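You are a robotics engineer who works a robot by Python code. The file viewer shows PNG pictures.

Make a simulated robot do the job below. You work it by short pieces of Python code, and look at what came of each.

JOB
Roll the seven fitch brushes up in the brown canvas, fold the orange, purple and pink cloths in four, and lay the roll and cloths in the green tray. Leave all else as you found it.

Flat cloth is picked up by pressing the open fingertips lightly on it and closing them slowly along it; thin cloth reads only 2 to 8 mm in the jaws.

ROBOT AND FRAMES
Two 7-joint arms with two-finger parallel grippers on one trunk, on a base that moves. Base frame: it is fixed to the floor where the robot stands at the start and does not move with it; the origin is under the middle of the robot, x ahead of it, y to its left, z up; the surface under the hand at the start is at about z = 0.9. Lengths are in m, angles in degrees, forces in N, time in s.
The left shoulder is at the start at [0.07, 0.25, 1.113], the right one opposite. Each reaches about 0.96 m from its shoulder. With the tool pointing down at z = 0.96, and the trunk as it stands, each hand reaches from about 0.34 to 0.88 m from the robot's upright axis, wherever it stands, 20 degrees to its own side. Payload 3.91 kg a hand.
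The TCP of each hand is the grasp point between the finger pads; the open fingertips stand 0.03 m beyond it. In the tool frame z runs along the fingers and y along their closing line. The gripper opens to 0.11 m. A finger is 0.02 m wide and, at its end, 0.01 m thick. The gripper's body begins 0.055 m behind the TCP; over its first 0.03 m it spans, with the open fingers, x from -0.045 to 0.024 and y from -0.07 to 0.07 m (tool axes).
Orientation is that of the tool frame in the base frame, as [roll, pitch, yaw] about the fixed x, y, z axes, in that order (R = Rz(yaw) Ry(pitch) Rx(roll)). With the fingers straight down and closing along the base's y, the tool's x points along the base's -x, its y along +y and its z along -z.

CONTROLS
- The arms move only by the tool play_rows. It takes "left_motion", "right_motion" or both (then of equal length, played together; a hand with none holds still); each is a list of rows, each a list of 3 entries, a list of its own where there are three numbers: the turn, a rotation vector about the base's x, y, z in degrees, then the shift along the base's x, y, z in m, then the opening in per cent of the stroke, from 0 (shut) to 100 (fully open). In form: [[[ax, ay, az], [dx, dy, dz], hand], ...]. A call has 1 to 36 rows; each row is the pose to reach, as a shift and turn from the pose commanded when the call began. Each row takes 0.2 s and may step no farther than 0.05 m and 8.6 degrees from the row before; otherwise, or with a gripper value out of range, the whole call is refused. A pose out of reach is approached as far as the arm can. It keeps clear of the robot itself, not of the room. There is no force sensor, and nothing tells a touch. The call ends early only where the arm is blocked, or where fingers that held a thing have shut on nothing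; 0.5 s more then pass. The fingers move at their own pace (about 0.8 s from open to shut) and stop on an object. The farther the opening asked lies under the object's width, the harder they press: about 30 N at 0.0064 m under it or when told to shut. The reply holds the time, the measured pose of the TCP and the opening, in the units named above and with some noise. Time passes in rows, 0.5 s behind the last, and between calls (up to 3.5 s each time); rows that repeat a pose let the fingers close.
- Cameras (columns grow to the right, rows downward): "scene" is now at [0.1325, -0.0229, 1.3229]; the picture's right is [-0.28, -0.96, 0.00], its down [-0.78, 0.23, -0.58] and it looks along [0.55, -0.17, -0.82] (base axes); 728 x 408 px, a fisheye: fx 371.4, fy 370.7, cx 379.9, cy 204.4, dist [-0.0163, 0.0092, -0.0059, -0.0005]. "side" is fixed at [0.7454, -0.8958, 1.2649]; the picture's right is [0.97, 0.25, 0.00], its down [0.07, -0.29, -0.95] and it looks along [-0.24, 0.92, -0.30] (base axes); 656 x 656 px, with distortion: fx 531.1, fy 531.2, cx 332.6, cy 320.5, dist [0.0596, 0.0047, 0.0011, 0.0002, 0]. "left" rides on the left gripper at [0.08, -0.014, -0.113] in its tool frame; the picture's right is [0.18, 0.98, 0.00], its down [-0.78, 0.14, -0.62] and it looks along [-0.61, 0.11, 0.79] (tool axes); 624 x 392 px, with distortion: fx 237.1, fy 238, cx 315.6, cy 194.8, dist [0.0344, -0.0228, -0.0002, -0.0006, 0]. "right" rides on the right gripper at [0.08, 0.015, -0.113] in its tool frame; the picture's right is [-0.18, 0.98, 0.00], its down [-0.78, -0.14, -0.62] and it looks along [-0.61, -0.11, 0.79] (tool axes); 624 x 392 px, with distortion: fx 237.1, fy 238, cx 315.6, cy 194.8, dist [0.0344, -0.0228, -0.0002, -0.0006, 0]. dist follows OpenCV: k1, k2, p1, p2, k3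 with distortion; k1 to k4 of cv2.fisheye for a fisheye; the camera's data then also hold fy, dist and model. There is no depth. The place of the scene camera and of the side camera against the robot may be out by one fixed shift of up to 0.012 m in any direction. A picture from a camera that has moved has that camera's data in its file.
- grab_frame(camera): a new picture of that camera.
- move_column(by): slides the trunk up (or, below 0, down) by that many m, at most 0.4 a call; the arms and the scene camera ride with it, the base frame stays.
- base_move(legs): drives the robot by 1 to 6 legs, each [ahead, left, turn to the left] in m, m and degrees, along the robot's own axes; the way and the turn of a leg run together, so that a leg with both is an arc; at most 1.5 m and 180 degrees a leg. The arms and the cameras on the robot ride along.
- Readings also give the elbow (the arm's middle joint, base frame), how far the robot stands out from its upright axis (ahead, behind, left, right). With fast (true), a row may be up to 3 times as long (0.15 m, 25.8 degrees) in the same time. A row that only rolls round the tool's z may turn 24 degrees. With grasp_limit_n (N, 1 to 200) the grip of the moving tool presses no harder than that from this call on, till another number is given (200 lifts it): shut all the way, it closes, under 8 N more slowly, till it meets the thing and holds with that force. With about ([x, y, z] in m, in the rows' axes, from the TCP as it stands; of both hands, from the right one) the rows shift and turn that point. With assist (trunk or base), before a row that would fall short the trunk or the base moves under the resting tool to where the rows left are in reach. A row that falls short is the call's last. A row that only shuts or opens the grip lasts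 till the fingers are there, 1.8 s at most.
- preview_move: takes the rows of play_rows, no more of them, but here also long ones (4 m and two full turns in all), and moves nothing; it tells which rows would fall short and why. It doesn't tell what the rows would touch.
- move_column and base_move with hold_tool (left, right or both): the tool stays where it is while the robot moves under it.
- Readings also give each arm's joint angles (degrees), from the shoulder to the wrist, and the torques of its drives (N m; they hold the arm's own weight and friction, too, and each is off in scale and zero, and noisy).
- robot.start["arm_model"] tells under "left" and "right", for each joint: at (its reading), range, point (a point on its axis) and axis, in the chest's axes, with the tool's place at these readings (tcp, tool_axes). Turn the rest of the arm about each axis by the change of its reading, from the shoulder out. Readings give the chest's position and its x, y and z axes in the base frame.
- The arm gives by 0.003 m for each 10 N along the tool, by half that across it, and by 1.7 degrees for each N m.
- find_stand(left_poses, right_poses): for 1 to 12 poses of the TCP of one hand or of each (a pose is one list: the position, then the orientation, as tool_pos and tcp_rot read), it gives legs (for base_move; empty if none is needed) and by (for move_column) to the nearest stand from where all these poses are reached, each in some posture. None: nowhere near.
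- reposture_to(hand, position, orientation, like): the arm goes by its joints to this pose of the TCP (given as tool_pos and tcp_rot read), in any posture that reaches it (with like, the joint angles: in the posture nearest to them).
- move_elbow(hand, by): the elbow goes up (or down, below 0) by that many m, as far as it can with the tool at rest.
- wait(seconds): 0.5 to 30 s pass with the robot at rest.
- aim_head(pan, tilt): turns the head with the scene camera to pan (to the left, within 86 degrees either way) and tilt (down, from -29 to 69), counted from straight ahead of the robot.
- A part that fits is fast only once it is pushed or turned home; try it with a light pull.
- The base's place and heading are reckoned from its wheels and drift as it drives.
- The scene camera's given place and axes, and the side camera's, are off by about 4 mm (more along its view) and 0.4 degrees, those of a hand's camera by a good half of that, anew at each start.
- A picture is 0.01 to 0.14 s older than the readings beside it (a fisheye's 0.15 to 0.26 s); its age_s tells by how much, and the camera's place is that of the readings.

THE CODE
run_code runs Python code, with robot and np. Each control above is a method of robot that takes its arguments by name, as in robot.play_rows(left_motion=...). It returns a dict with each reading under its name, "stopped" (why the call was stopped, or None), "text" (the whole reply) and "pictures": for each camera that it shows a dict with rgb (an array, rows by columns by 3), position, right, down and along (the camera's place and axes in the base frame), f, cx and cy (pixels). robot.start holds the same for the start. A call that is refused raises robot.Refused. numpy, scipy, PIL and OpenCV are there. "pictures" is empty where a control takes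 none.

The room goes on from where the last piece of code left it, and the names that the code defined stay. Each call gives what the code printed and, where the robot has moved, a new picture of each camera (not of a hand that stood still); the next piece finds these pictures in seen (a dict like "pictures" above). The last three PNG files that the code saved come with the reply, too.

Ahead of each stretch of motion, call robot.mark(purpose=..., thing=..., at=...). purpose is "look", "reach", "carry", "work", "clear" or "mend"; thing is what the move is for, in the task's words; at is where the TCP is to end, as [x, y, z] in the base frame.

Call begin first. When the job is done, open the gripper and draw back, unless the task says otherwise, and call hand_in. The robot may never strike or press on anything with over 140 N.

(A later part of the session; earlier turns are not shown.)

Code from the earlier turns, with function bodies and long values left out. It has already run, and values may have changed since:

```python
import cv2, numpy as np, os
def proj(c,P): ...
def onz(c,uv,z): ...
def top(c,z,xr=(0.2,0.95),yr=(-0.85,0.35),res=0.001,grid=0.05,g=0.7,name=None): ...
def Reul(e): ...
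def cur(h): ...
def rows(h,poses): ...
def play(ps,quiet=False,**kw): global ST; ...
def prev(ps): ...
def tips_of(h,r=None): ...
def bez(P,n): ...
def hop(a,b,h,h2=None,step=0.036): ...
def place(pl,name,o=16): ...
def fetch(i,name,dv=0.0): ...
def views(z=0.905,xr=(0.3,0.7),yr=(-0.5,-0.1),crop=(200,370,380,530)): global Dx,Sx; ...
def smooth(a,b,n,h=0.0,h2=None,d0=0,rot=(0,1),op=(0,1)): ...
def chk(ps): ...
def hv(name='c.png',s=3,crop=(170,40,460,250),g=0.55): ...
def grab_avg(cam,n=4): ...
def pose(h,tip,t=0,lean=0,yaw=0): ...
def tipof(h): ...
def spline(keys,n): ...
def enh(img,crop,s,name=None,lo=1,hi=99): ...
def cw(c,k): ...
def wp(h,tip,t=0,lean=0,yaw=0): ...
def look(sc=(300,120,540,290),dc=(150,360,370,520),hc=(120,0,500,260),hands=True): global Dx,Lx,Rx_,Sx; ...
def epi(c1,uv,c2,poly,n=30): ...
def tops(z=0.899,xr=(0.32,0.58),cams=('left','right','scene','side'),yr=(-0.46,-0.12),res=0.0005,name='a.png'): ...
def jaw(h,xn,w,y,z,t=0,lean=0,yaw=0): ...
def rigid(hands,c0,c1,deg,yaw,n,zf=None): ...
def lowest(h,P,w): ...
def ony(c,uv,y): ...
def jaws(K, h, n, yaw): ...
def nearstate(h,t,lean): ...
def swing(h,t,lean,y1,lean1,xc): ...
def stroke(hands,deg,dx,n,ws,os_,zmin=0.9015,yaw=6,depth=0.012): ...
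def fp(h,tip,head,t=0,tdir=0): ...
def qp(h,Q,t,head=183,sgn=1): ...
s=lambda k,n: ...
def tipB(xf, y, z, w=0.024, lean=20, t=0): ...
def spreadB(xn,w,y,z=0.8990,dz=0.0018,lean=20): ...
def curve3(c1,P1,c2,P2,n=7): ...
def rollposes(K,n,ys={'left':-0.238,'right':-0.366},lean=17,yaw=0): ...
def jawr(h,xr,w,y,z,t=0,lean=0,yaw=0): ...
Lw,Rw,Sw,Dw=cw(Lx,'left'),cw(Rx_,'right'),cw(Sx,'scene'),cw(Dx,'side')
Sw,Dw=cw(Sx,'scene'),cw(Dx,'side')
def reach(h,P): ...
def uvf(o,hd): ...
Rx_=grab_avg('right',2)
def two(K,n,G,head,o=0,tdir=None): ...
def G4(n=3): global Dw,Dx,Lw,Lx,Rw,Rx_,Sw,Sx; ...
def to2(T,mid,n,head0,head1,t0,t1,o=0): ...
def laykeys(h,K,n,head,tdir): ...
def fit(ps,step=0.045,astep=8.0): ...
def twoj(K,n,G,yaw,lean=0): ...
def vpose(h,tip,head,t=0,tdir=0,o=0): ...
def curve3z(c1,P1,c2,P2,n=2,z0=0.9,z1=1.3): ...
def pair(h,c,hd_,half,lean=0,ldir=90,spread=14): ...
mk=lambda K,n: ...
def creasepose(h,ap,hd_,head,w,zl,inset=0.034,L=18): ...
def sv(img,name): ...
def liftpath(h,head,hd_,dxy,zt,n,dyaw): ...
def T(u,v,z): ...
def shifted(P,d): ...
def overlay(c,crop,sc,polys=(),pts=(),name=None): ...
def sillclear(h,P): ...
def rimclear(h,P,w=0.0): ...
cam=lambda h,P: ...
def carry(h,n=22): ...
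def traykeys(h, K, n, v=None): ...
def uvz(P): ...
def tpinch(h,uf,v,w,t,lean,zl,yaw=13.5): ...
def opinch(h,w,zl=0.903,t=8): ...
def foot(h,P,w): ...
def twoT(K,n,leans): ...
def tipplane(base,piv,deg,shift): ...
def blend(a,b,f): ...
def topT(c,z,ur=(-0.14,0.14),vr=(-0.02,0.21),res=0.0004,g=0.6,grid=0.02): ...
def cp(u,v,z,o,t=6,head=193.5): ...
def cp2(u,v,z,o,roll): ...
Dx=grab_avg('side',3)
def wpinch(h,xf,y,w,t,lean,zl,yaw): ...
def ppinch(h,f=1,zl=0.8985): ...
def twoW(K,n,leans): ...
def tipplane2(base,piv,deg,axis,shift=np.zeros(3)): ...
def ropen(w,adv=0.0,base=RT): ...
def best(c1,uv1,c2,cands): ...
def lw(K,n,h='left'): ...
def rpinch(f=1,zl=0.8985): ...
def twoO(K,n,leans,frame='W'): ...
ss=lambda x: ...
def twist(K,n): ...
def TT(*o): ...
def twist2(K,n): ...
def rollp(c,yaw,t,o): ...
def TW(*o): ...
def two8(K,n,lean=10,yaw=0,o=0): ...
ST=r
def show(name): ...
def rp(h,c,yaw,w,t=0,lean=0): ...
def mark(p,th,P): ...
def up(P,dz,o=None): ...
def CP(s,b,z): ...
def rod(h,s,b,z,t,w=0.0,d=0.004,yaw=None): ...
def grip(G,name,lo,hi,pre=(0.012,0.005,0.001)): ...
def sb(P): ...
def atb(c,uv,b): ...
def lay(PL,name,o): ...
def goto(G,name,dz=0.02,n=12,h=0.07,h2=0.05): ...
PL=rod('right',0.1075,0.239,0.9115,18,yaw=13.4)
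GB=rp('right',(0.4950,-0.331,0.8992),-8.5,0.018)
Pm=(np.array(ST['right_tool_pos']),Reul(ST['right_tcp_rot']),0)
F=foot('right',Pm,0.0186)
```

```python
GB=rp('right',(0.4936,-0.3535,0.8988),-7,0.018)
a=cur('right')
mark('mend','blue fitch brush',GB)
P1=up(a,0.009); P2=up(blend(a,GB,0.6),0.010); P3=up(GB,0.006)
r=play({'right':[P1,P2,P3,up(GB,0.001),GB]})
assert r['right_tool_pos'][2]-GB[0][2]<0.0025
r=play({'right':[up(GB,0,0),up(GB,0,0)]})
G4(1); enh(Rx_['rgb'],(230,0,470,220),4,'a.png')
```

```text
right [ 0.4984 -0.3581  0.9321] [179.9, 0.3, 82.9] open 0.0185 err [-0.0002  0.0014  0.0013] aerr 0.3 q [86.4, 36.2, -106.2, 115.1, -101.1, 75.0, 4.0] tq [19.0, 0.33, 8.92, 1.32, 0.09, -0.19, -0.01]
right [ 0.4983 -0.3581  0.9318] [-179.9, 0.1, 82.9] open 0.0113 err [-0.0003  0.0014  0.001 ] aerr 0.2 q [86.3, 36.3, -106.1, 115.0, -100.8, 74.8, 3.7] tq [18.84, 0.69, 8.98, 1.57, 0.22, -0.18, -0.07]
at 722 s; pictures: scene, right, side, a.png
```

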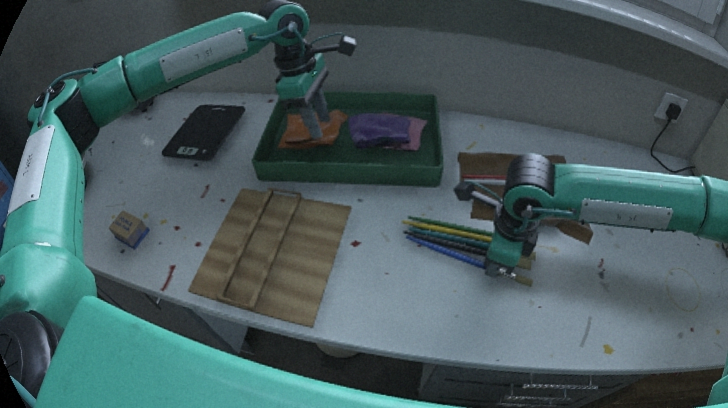

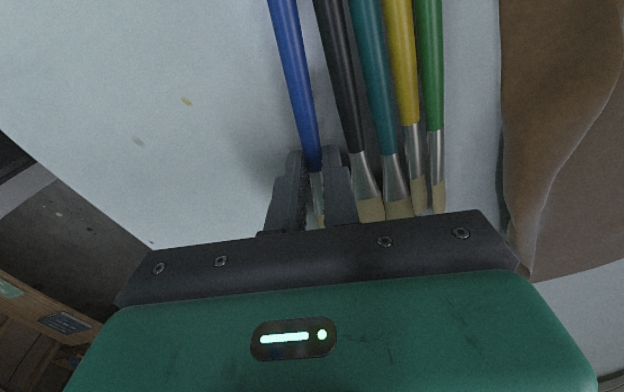

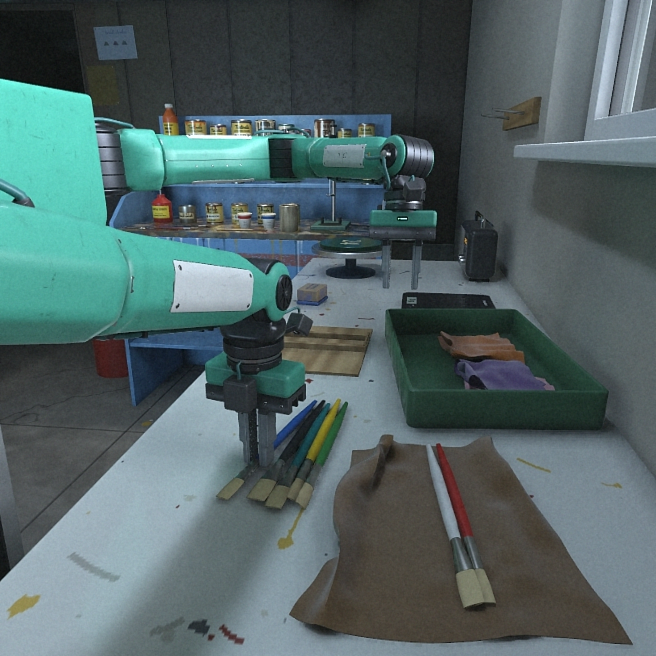

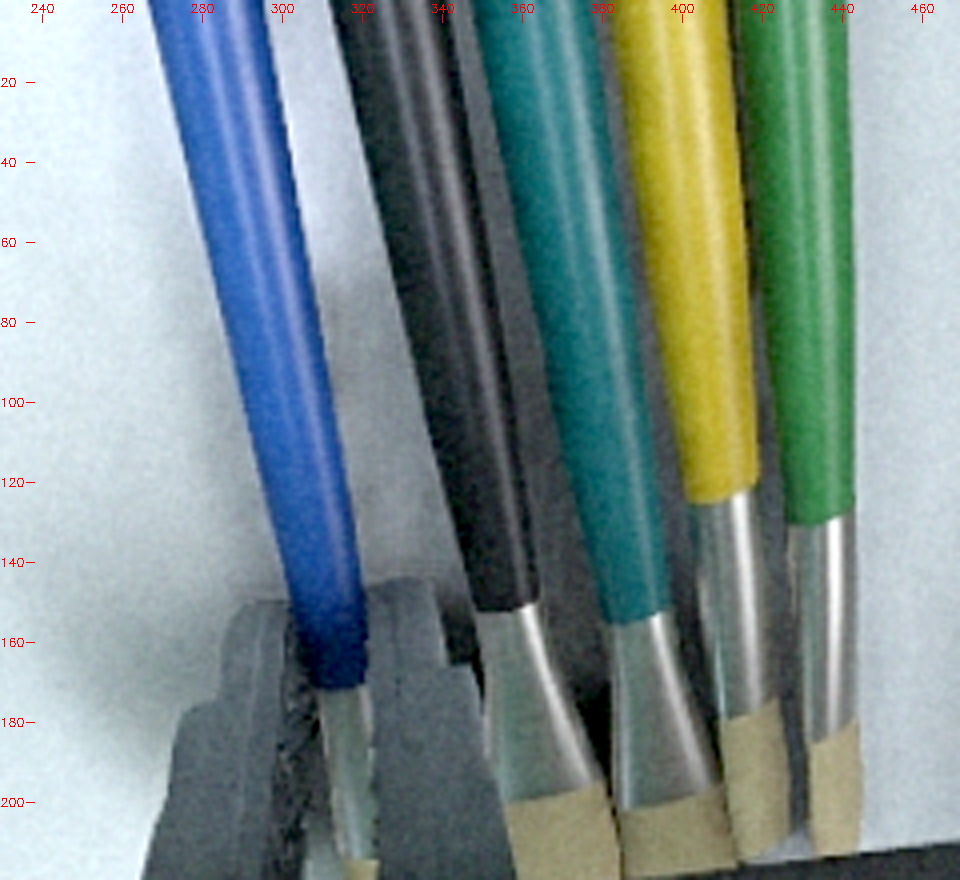

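```python
def carry(PL,name,dz=0.012,n=11):
    ps={'right':smooth(cur('right'),up(PL,dz),n,0.075,0.055,rot=(0.15,0.95))}; chk(ps); r=prev(ps)
    assert 'every row' in r['text']
    mark('carry',name+' fitch brush',PL); r=play(ps); G4(2)
    enh(Rx_['rgb'],(200,0,440,200),4,'a.png'); enh(Dx['rgb'],(330,380,656,656),3,'c.png'); return r
PL=rod('right',0.1243,0.109,0.912,18,yaw=12.8)
carry(PL,'blue');
```

```text
right 11 max step 0.036 max turn 3.0
every row is in reach
right [ 0.7146 -0.4394  0.9506] [161.9, 0.0, 102.9] open 0.0112 err [ 0.0001  0.001  -0.0001] aerr 0.1 q [87.7, 40.7, -104.1, 90.8, -106.4, 61.7, -40.8] tq [22.02, 0.12, 10.5, 0.06, -0.1, -0.4, 0.02]
at 725 s; pictures: scene, right, side, a.png, c.png
```

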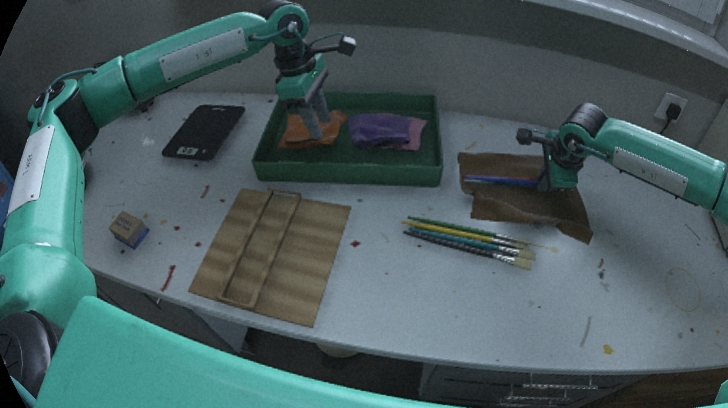

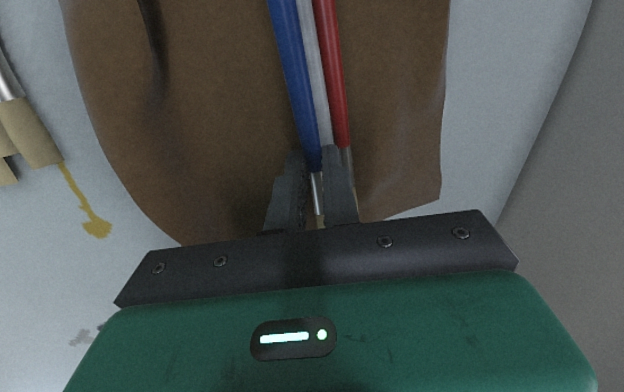

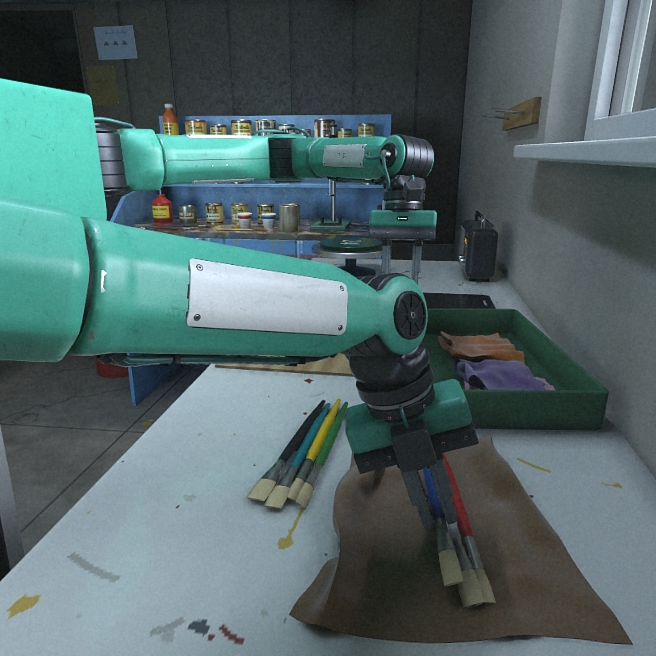

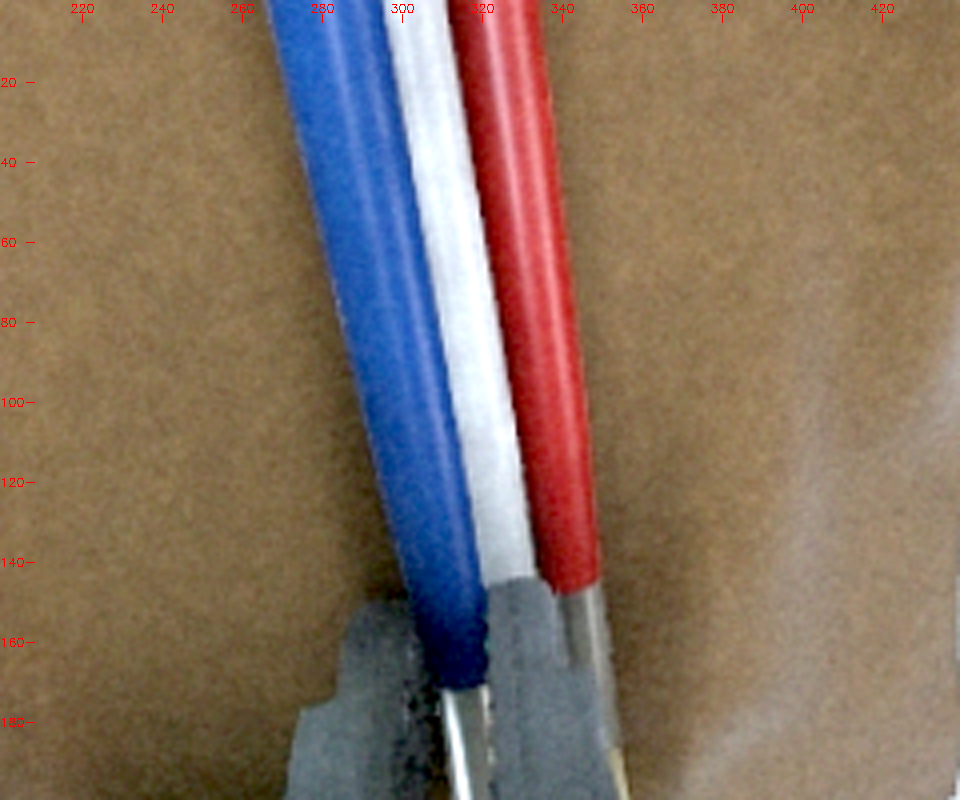

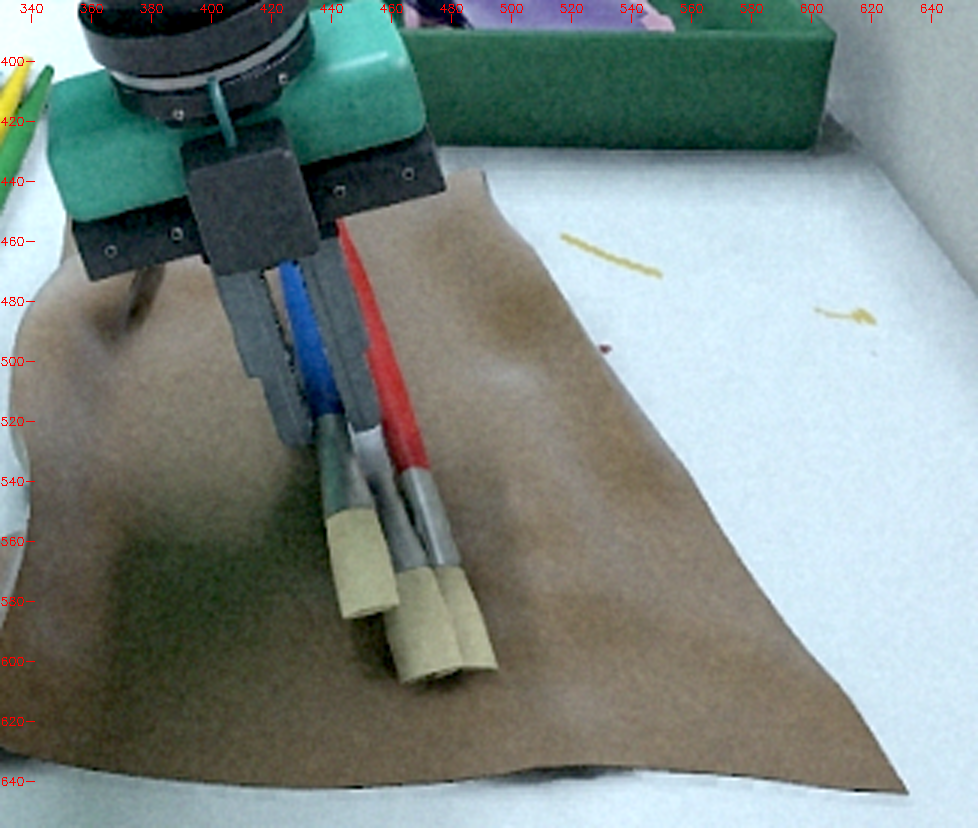

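```python
print('white',sb(onz(Rw,np.array((302.,2.)),0.905)),sb(onz(Rw,np.array((325.,140.)),0.905)),'red',sb(onz(Rw,np.array((323.,2.)),0.905)),sb(onz(Rw,np.array((340.5,140.)),0.905)))
print('blue',sb(onz(Rw,np.array((281.,2.)),0.924)),sb(onz(Rw,np.array((310.,140.)),0.924)))
w0=sb(onz(Rw,np.array((325.,140.)),0.905))[0]; b0=sb(onz(Rw,np.array((310.,140.)),0.924))[0]
ds=float(np.clip(w0+0.0132-b0,-0.003,0.003)); print(ds)
PL=rod('right',0.1243+ds,0.109,0.912,18,yaw=12.8)
lay(PL,'blue',16)
GK=rp('right',(0.5265,-0.167,0.8988),-0.5,0.0125)
goto(GK,'black',dz=0.018,n=14); G4(2)
overlay(Rw,(230,40,470,230),4,foot('right',up(GK,0.003),0.0125),name='a.png')
enh(Dx['rgb'],(330,410,656,656),3,'b.png')
```

```text
white [0.1072 0.1921 0.905 ] [0.1094 0.1134 0.905 ] red [0.0957 0.1899 0.905 ] [0.0977 0.1093 0.905 ]
blue [0.1222 0.1938 0.924 ] [0.1241 0.1262 0.924 ]
-0.0015000000000000013
right [ 0.7155 -0.4395  0.9393] [162.0, 0.0, 102.9] open 0.0172 err [-0.0005  0.0005  0.0006] aerr 0.1 q [86.7, 40.3, -104.3, 90.0, -107.0, 60.9, -40.8] tq [22.47, 0.83, 10.06, 0.1, -0.11, -0.31, -0.06]
right 14 max step 0.035 max turn 2.1
every row is in reach
right [ 0.5308 -0.1715  0.9489] [179.8, 0.2, 89.5] open 0.0142 err [-0.0007  0.0015  0.0001] aerr 0.3 q [85.7, 9.7, -101.3, 91.6, -95.1, 78.3, -0.5] tq [22.25, -0.8, 10.14, 0.28, 0.25, -0.05, -0.07]
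at 729 s; pictures: scene, right, side, a.png, b.png
```

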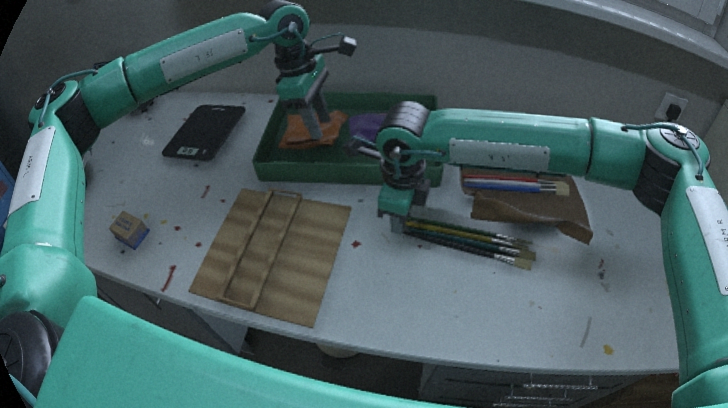

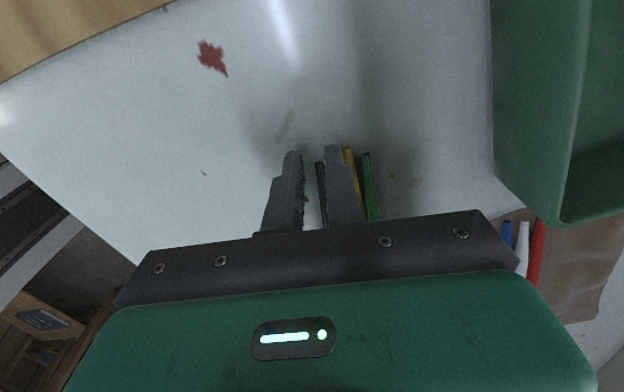

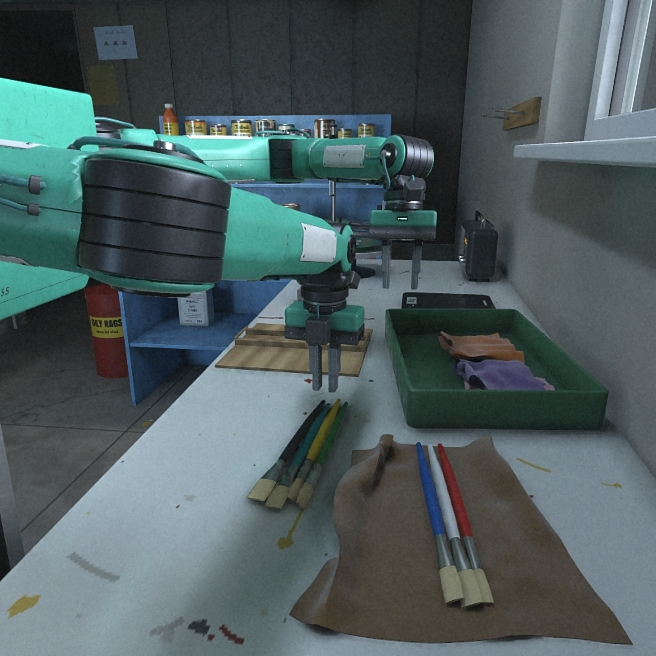

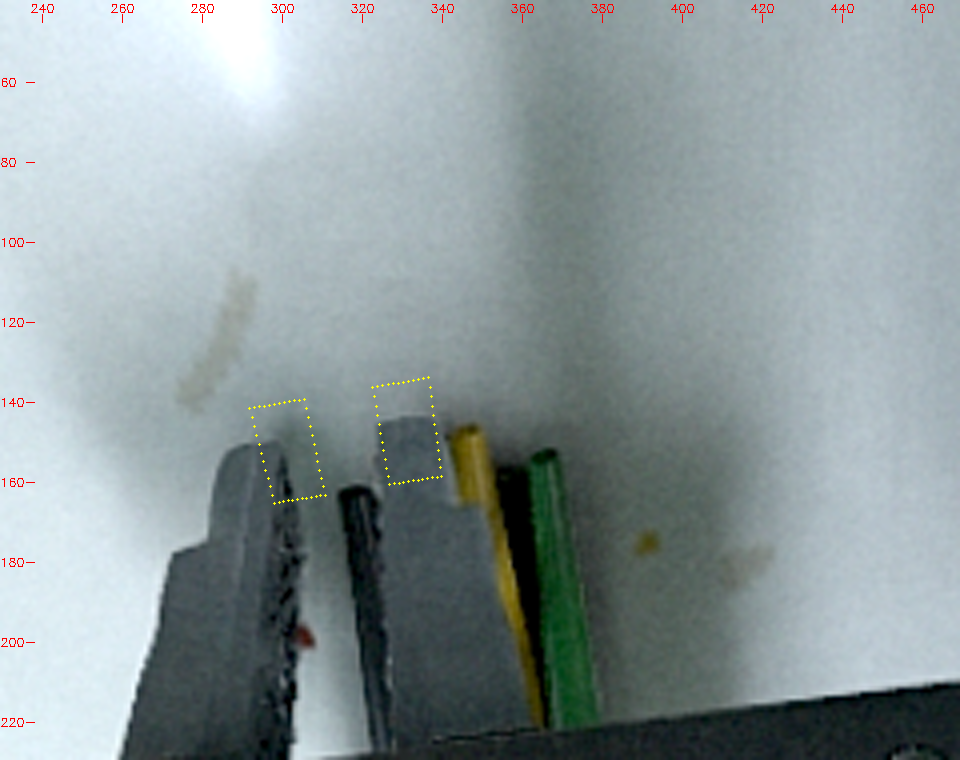

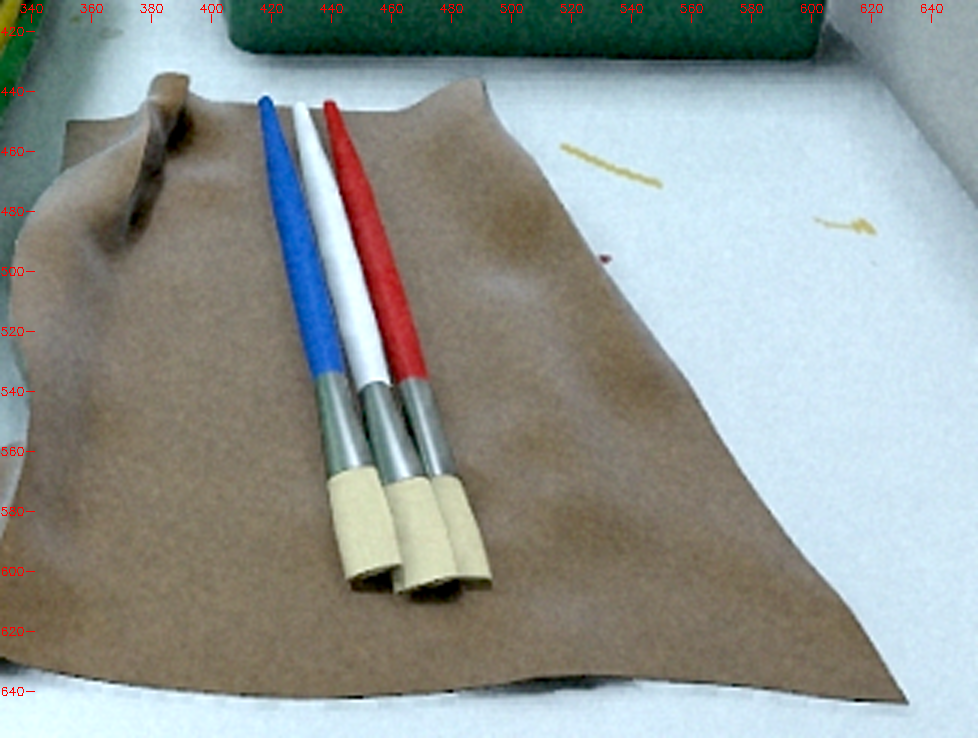

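```python
def plough(G0,G1,name,lo,hi):
    mark('reach',name+' fitch brush',G1)
    r=play({'right':[up(G0,0.010),up(G0,0.003),blend(G0,G1,0.08),blend(G0,G1,0.4),blend(G0,G1,0.75),G1]})
    assert r['right_tool_pos'][2]-G1[0][2]<0.0025, 'finger rests on something'
    r=play({'right':[up(G1,0,0),up(G1,0,0)]})
    G4(1); enh(Rx_['rgb'],(230,60,430,230),4,'a.png'); enh(Dx['rgb'],(210,370,380,530),5,'b.png')
    assert lo<r['right_opening']<hi, 'opening'
G0=rp('right',(0.5264,-0.166,0.8986),-0.5,0.0125); G1=rp('right',(0.5260,-0.198,0.8986),-0.5,0.0125)
plough(G0,G1,'black',0.004,0.011)
```

```text
right [ 0.5309 -0.2033  0.9312] [179.8, 0.2, 89.6] open 0.0142 err [-0.0001  0.0007  0.0006] aerr 0.3 q [84.7, 13.9, -102.7, 95.0, -97.0, 76.7, -0.9] tq [22.52, 0.22, 10.07, 1.42, 0.15, -0.14, -0.05]
right [ 0.531  -0.2028  0.9314] [-180.0, 0.3, 89.6] open 0.0079 err [0.     0.0012 0.0008] aerr 0.3 q [84.7, 13.7, -102.7, 94.8, -96.8, 76.9, -1.0] tq [22.09, -0.7, 9.93, 1.16, 0.13, -0.08, -0.07]
at 733 s; pictures: scene, right, side, a.png, b.png
```

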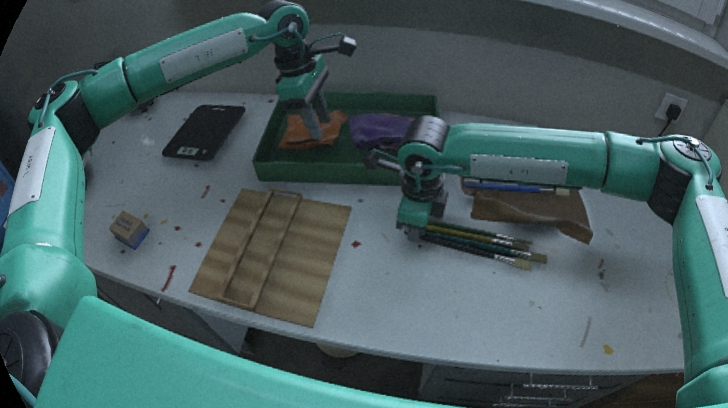

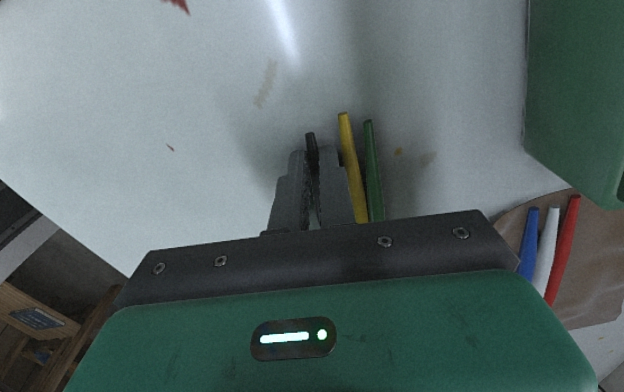

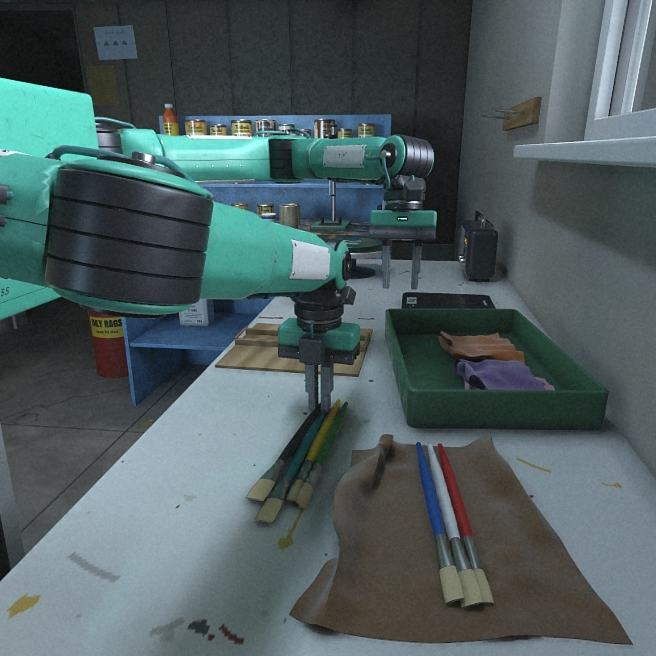

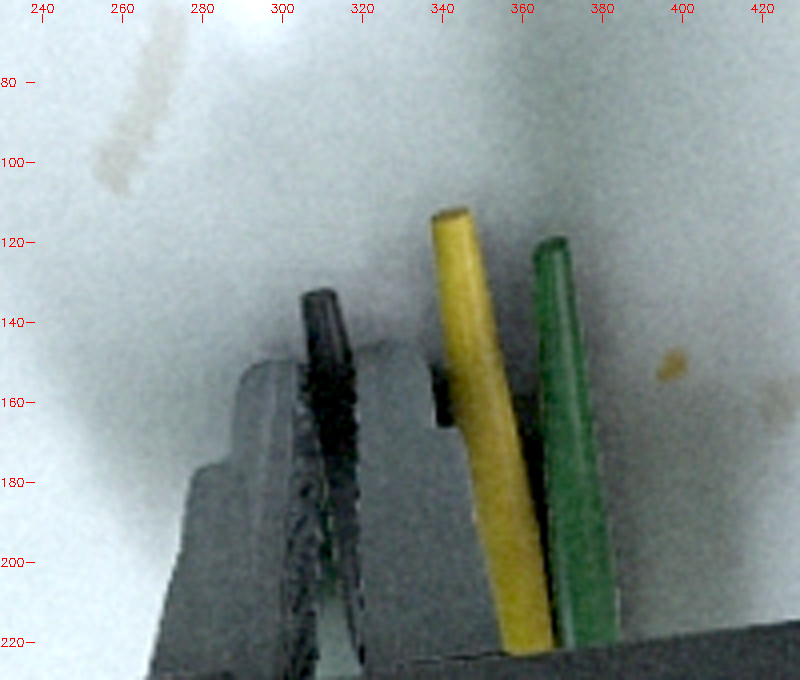

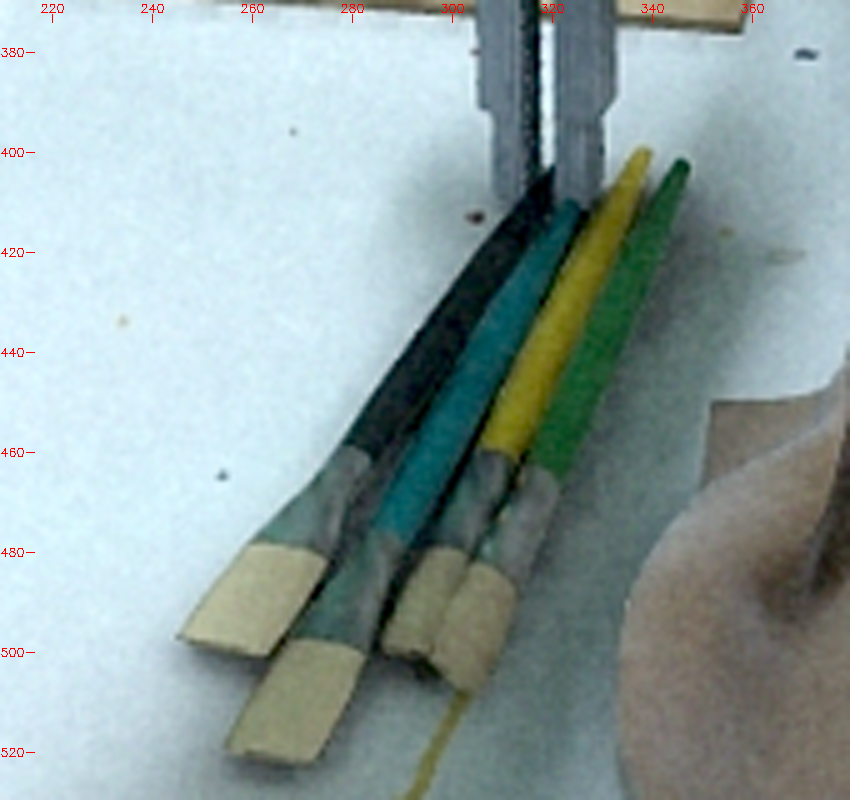

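```python
PL=rod('right',0.1018,0.256,0.9195,0,yaw=13.5,d=0.0035)
B=smooth(cur('right'),up(PL,0.012),12,0.08,0.05,rot=(0.2,0.95))
r=prev({'right':B}); assert 'every row' in r['text']
mark('carry','black fitch brush',PL)
r=play({'right':B[:2]})
D1=grab_avg('side',1); enh(D1['rgb'],(210,340,380,530),4,'b.png')
def headz(D,box):
    im=D['rgb'].astype(int)[box[1]:box[3],box[0]:box[2]]
    m=(im[...,0]>im[...,2]+14)&(im[...,1]>im[...,2]+12)&(im[...,0]>95)
    ys,xs=np.nonzero(m); return (xs.mean()+box[0],ys.mean()+box[1],ys.max()+box[1],len(xs)) if len(xs) else None
print(headz(D1,(235,430,268,502)),tipof('right'))
CARRY=B[2:]
```

```text
every row is in reach
right [ 0.5322 -0.2034  0.9636] [-180.0, 0.3, 89.6] open 0.0079 err [-0.0002  0.0013  0.0011] aerr 0.3 q [87.0, 14.4, -100.7, 96.1, -94.4, 79.1, -1.0] tq [22.72, 0.27, 10.35, 0.14, 0.23, 0.04, -0.04]
(np.float64(259.18367346938777), np.float64(465.78367346938774), np.int64(474), 245) [ 0.5324 -0.2047  0.9325]
at 734 s; pictures: scene, right, side, b.png
```

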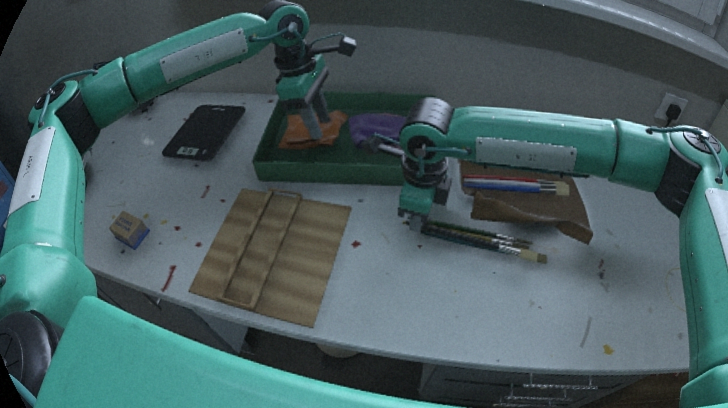

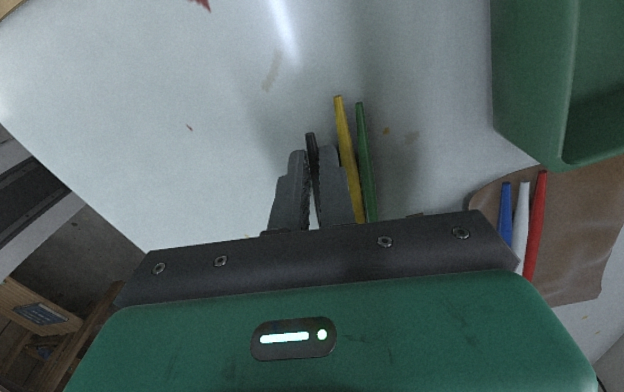

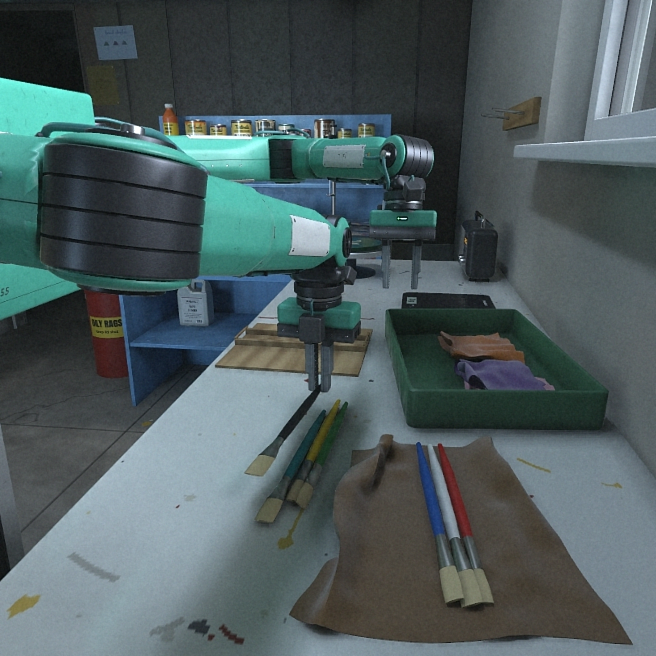

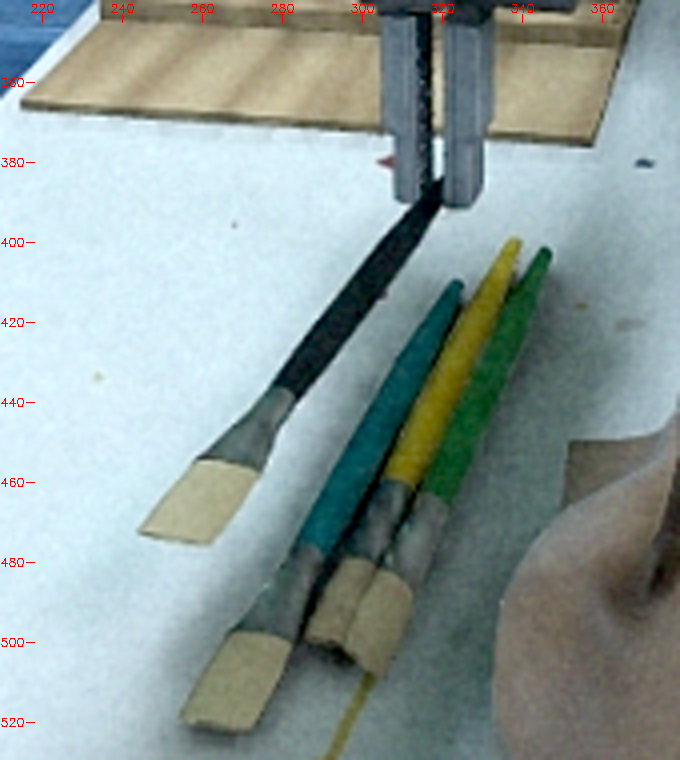

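```python
r=play({'right':CARRY}); G4(2)
enh(Rx_['rgb'],(200,0,440,200),4,'a.png'); enh(Dx['rgb'],(330,380,656,656),3,'c.png')
```

```text
right [ 0.7074 -0.29    0.9611] [179.9, 0.1, 103.4] open 0.0079 err [0.0001 0.0006 0.0011] aerr 0.2 q [86.5, 17.8, -99.2, 70.0, -90.0, 79.0, -44.8] tq [26.24, 0.47, 9.39, 0.43, 0.17, -0.07, 0.03]
at 736 s; pictures: scene, right, side, a.png, c.png
```

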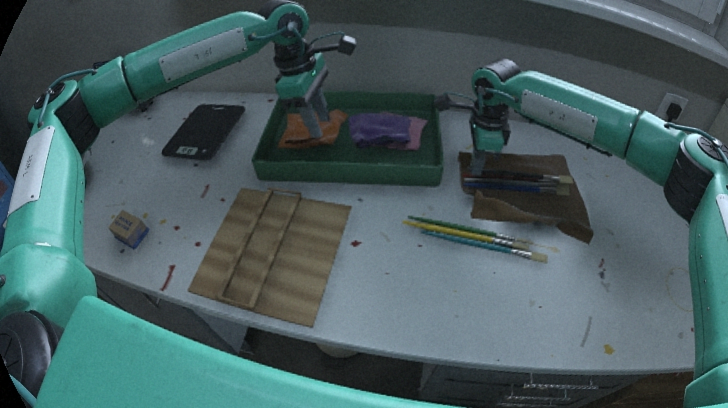

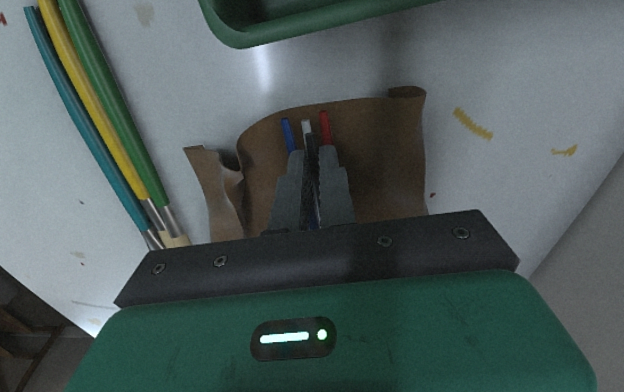

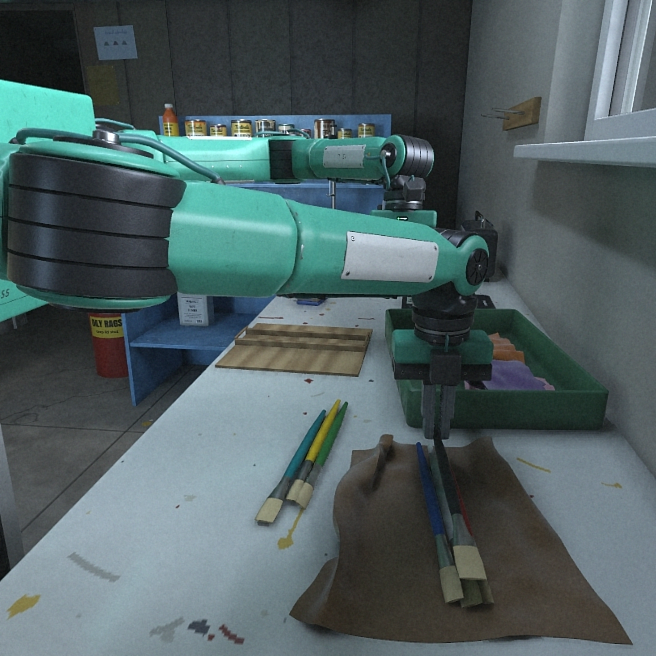

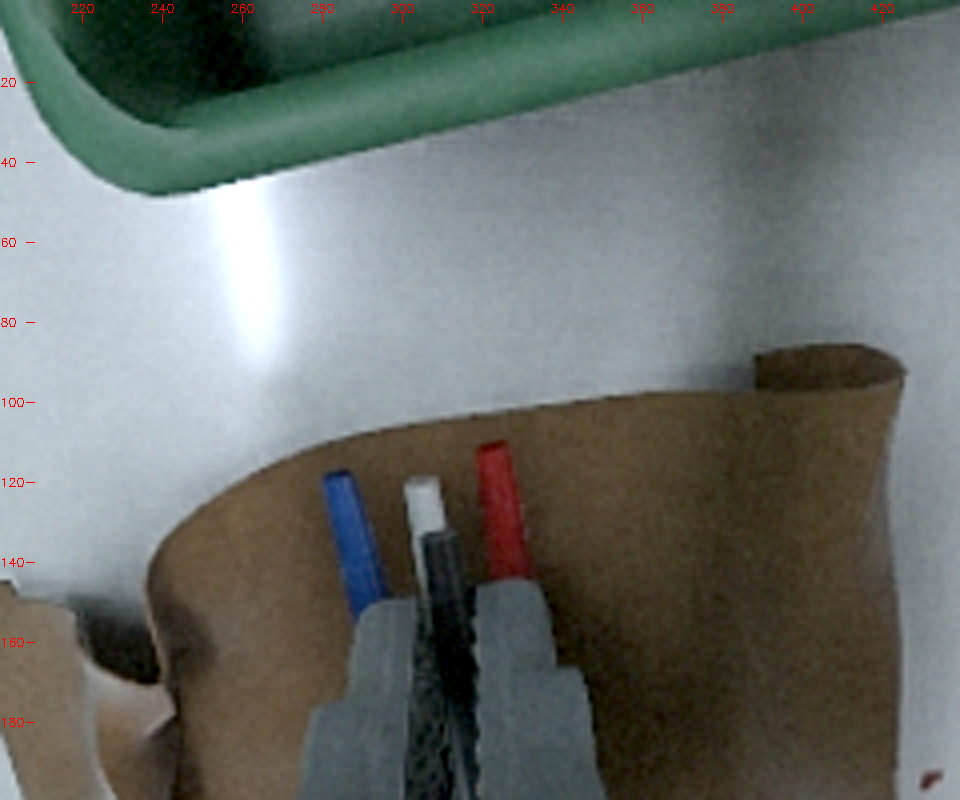

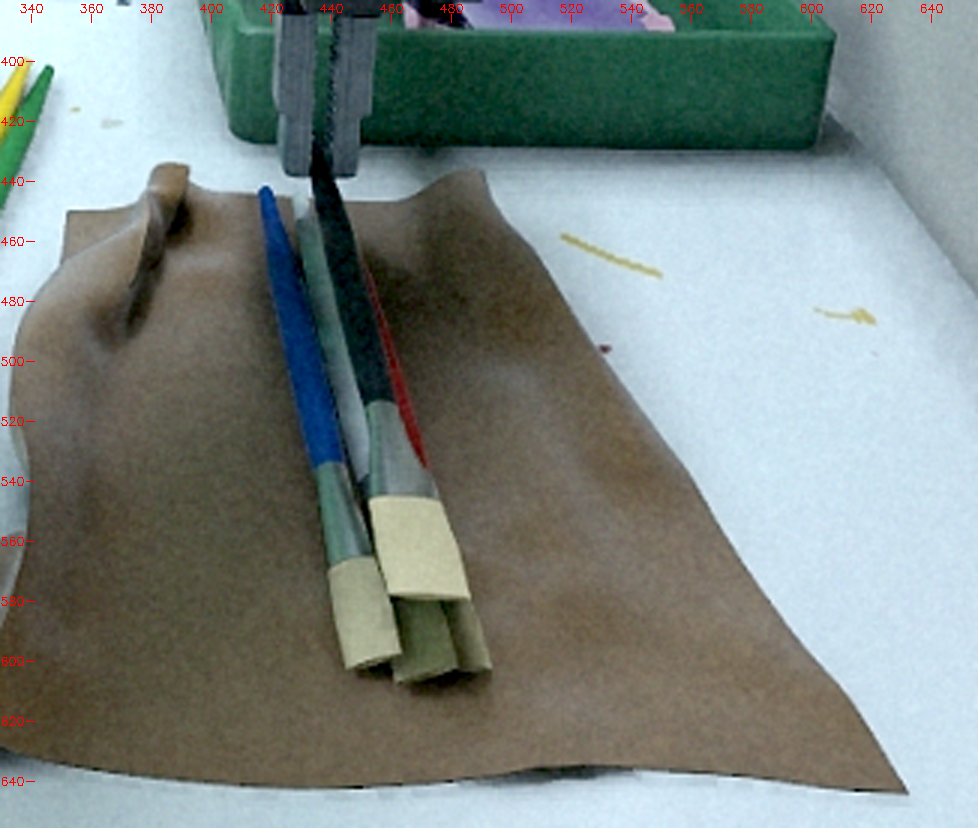

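```python
def S_(c,uv,z): return sb(onz(c,np.array(uv,float),z))
gh=S_(Dw,(478.3,602.5),0.906); gf=S_(Dw,(461,538),0.906); print(gh,gf)
bh=atb(Dw,(472.5,579),gh[1]+0.002); bf=atb(Dw,(456,514),gf[1]+0.002); print(bh,bf)
gt=(S_(Rw,(322.7,111),0.905)+S_(Rw,(304.7,120),0.905))/2; bt=S_(Rw,(309.5,133),0.9325); print(gt,bt,S_(Rw,(284,118),0.905))
dt=gt[0]-bt[0]; df=gf[0]-bf[0]; dyaw=-np.degrees((df-dt)/0.18); print(dt,df,dyaw)
PL=rod('right',0.1018+float(np.clip(dt,-0.003,0.003)),0.256,0.9195,0,yaw=13.5+float(np.clip(dyaw,-1.5,1.5)),d=0.0035)
lay(PL,'black',12.5)
GY=rp('right',(0.5493,-0.153,0.8986),2,0.0125)
goto(GY,'yellow',dz=0.018,n=12,h=0.055); G4(2)
overlay(Rw,(230,40,470,230),4,foot('right',up(GY,0.003),0.0135),name='a.png')
enh(Dx['rgb'],(230,370,656,656),2.6,'b.png')
```

```text
[0.1119 0.018  0.906 ] [0.1079 0.0939 0.906 ]
[0.1175 0.02   0.9272] [0.1138 0.0959 0.9314]
[0.0988 0.2773 0.905 ] [0.1014 0.2769 0.9325] [0.1199 0.2798 0.905 ]
-0.002600000000000005 -0.0059000000000000025 1.0504226244065085
right [ 0.71   -0.2891  0.9489] [-179.9, 0.2, 104.8] open 0.0139 err [0.0001 0.0009 0.0009] aerr 0.3 q [85.5, 17.1, -99.5, 68.4, -90.3, 78.4, -47.0] tq [25.65, 0.12, 9.29, 0.3, 0.25, -0.12, -0.05]
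right 12 max step 0.028 max turn 1.4
every row is in reach
right [ 0.5543 -0.1573  0.9488] [-179.8, 0.0, 92.1] open 0.0139 err [0.     0.0017 0.0002] aerr 0.2 q [86.6, 7.4, -101.5, 85.7, -92.5, 77.8, -7.0] tq [23.15, 0.03, 10.04, 0.81, 0.05, -0.11, -0.02]
at 740 s; pictures: scene, right, side, a.png, b.png
```

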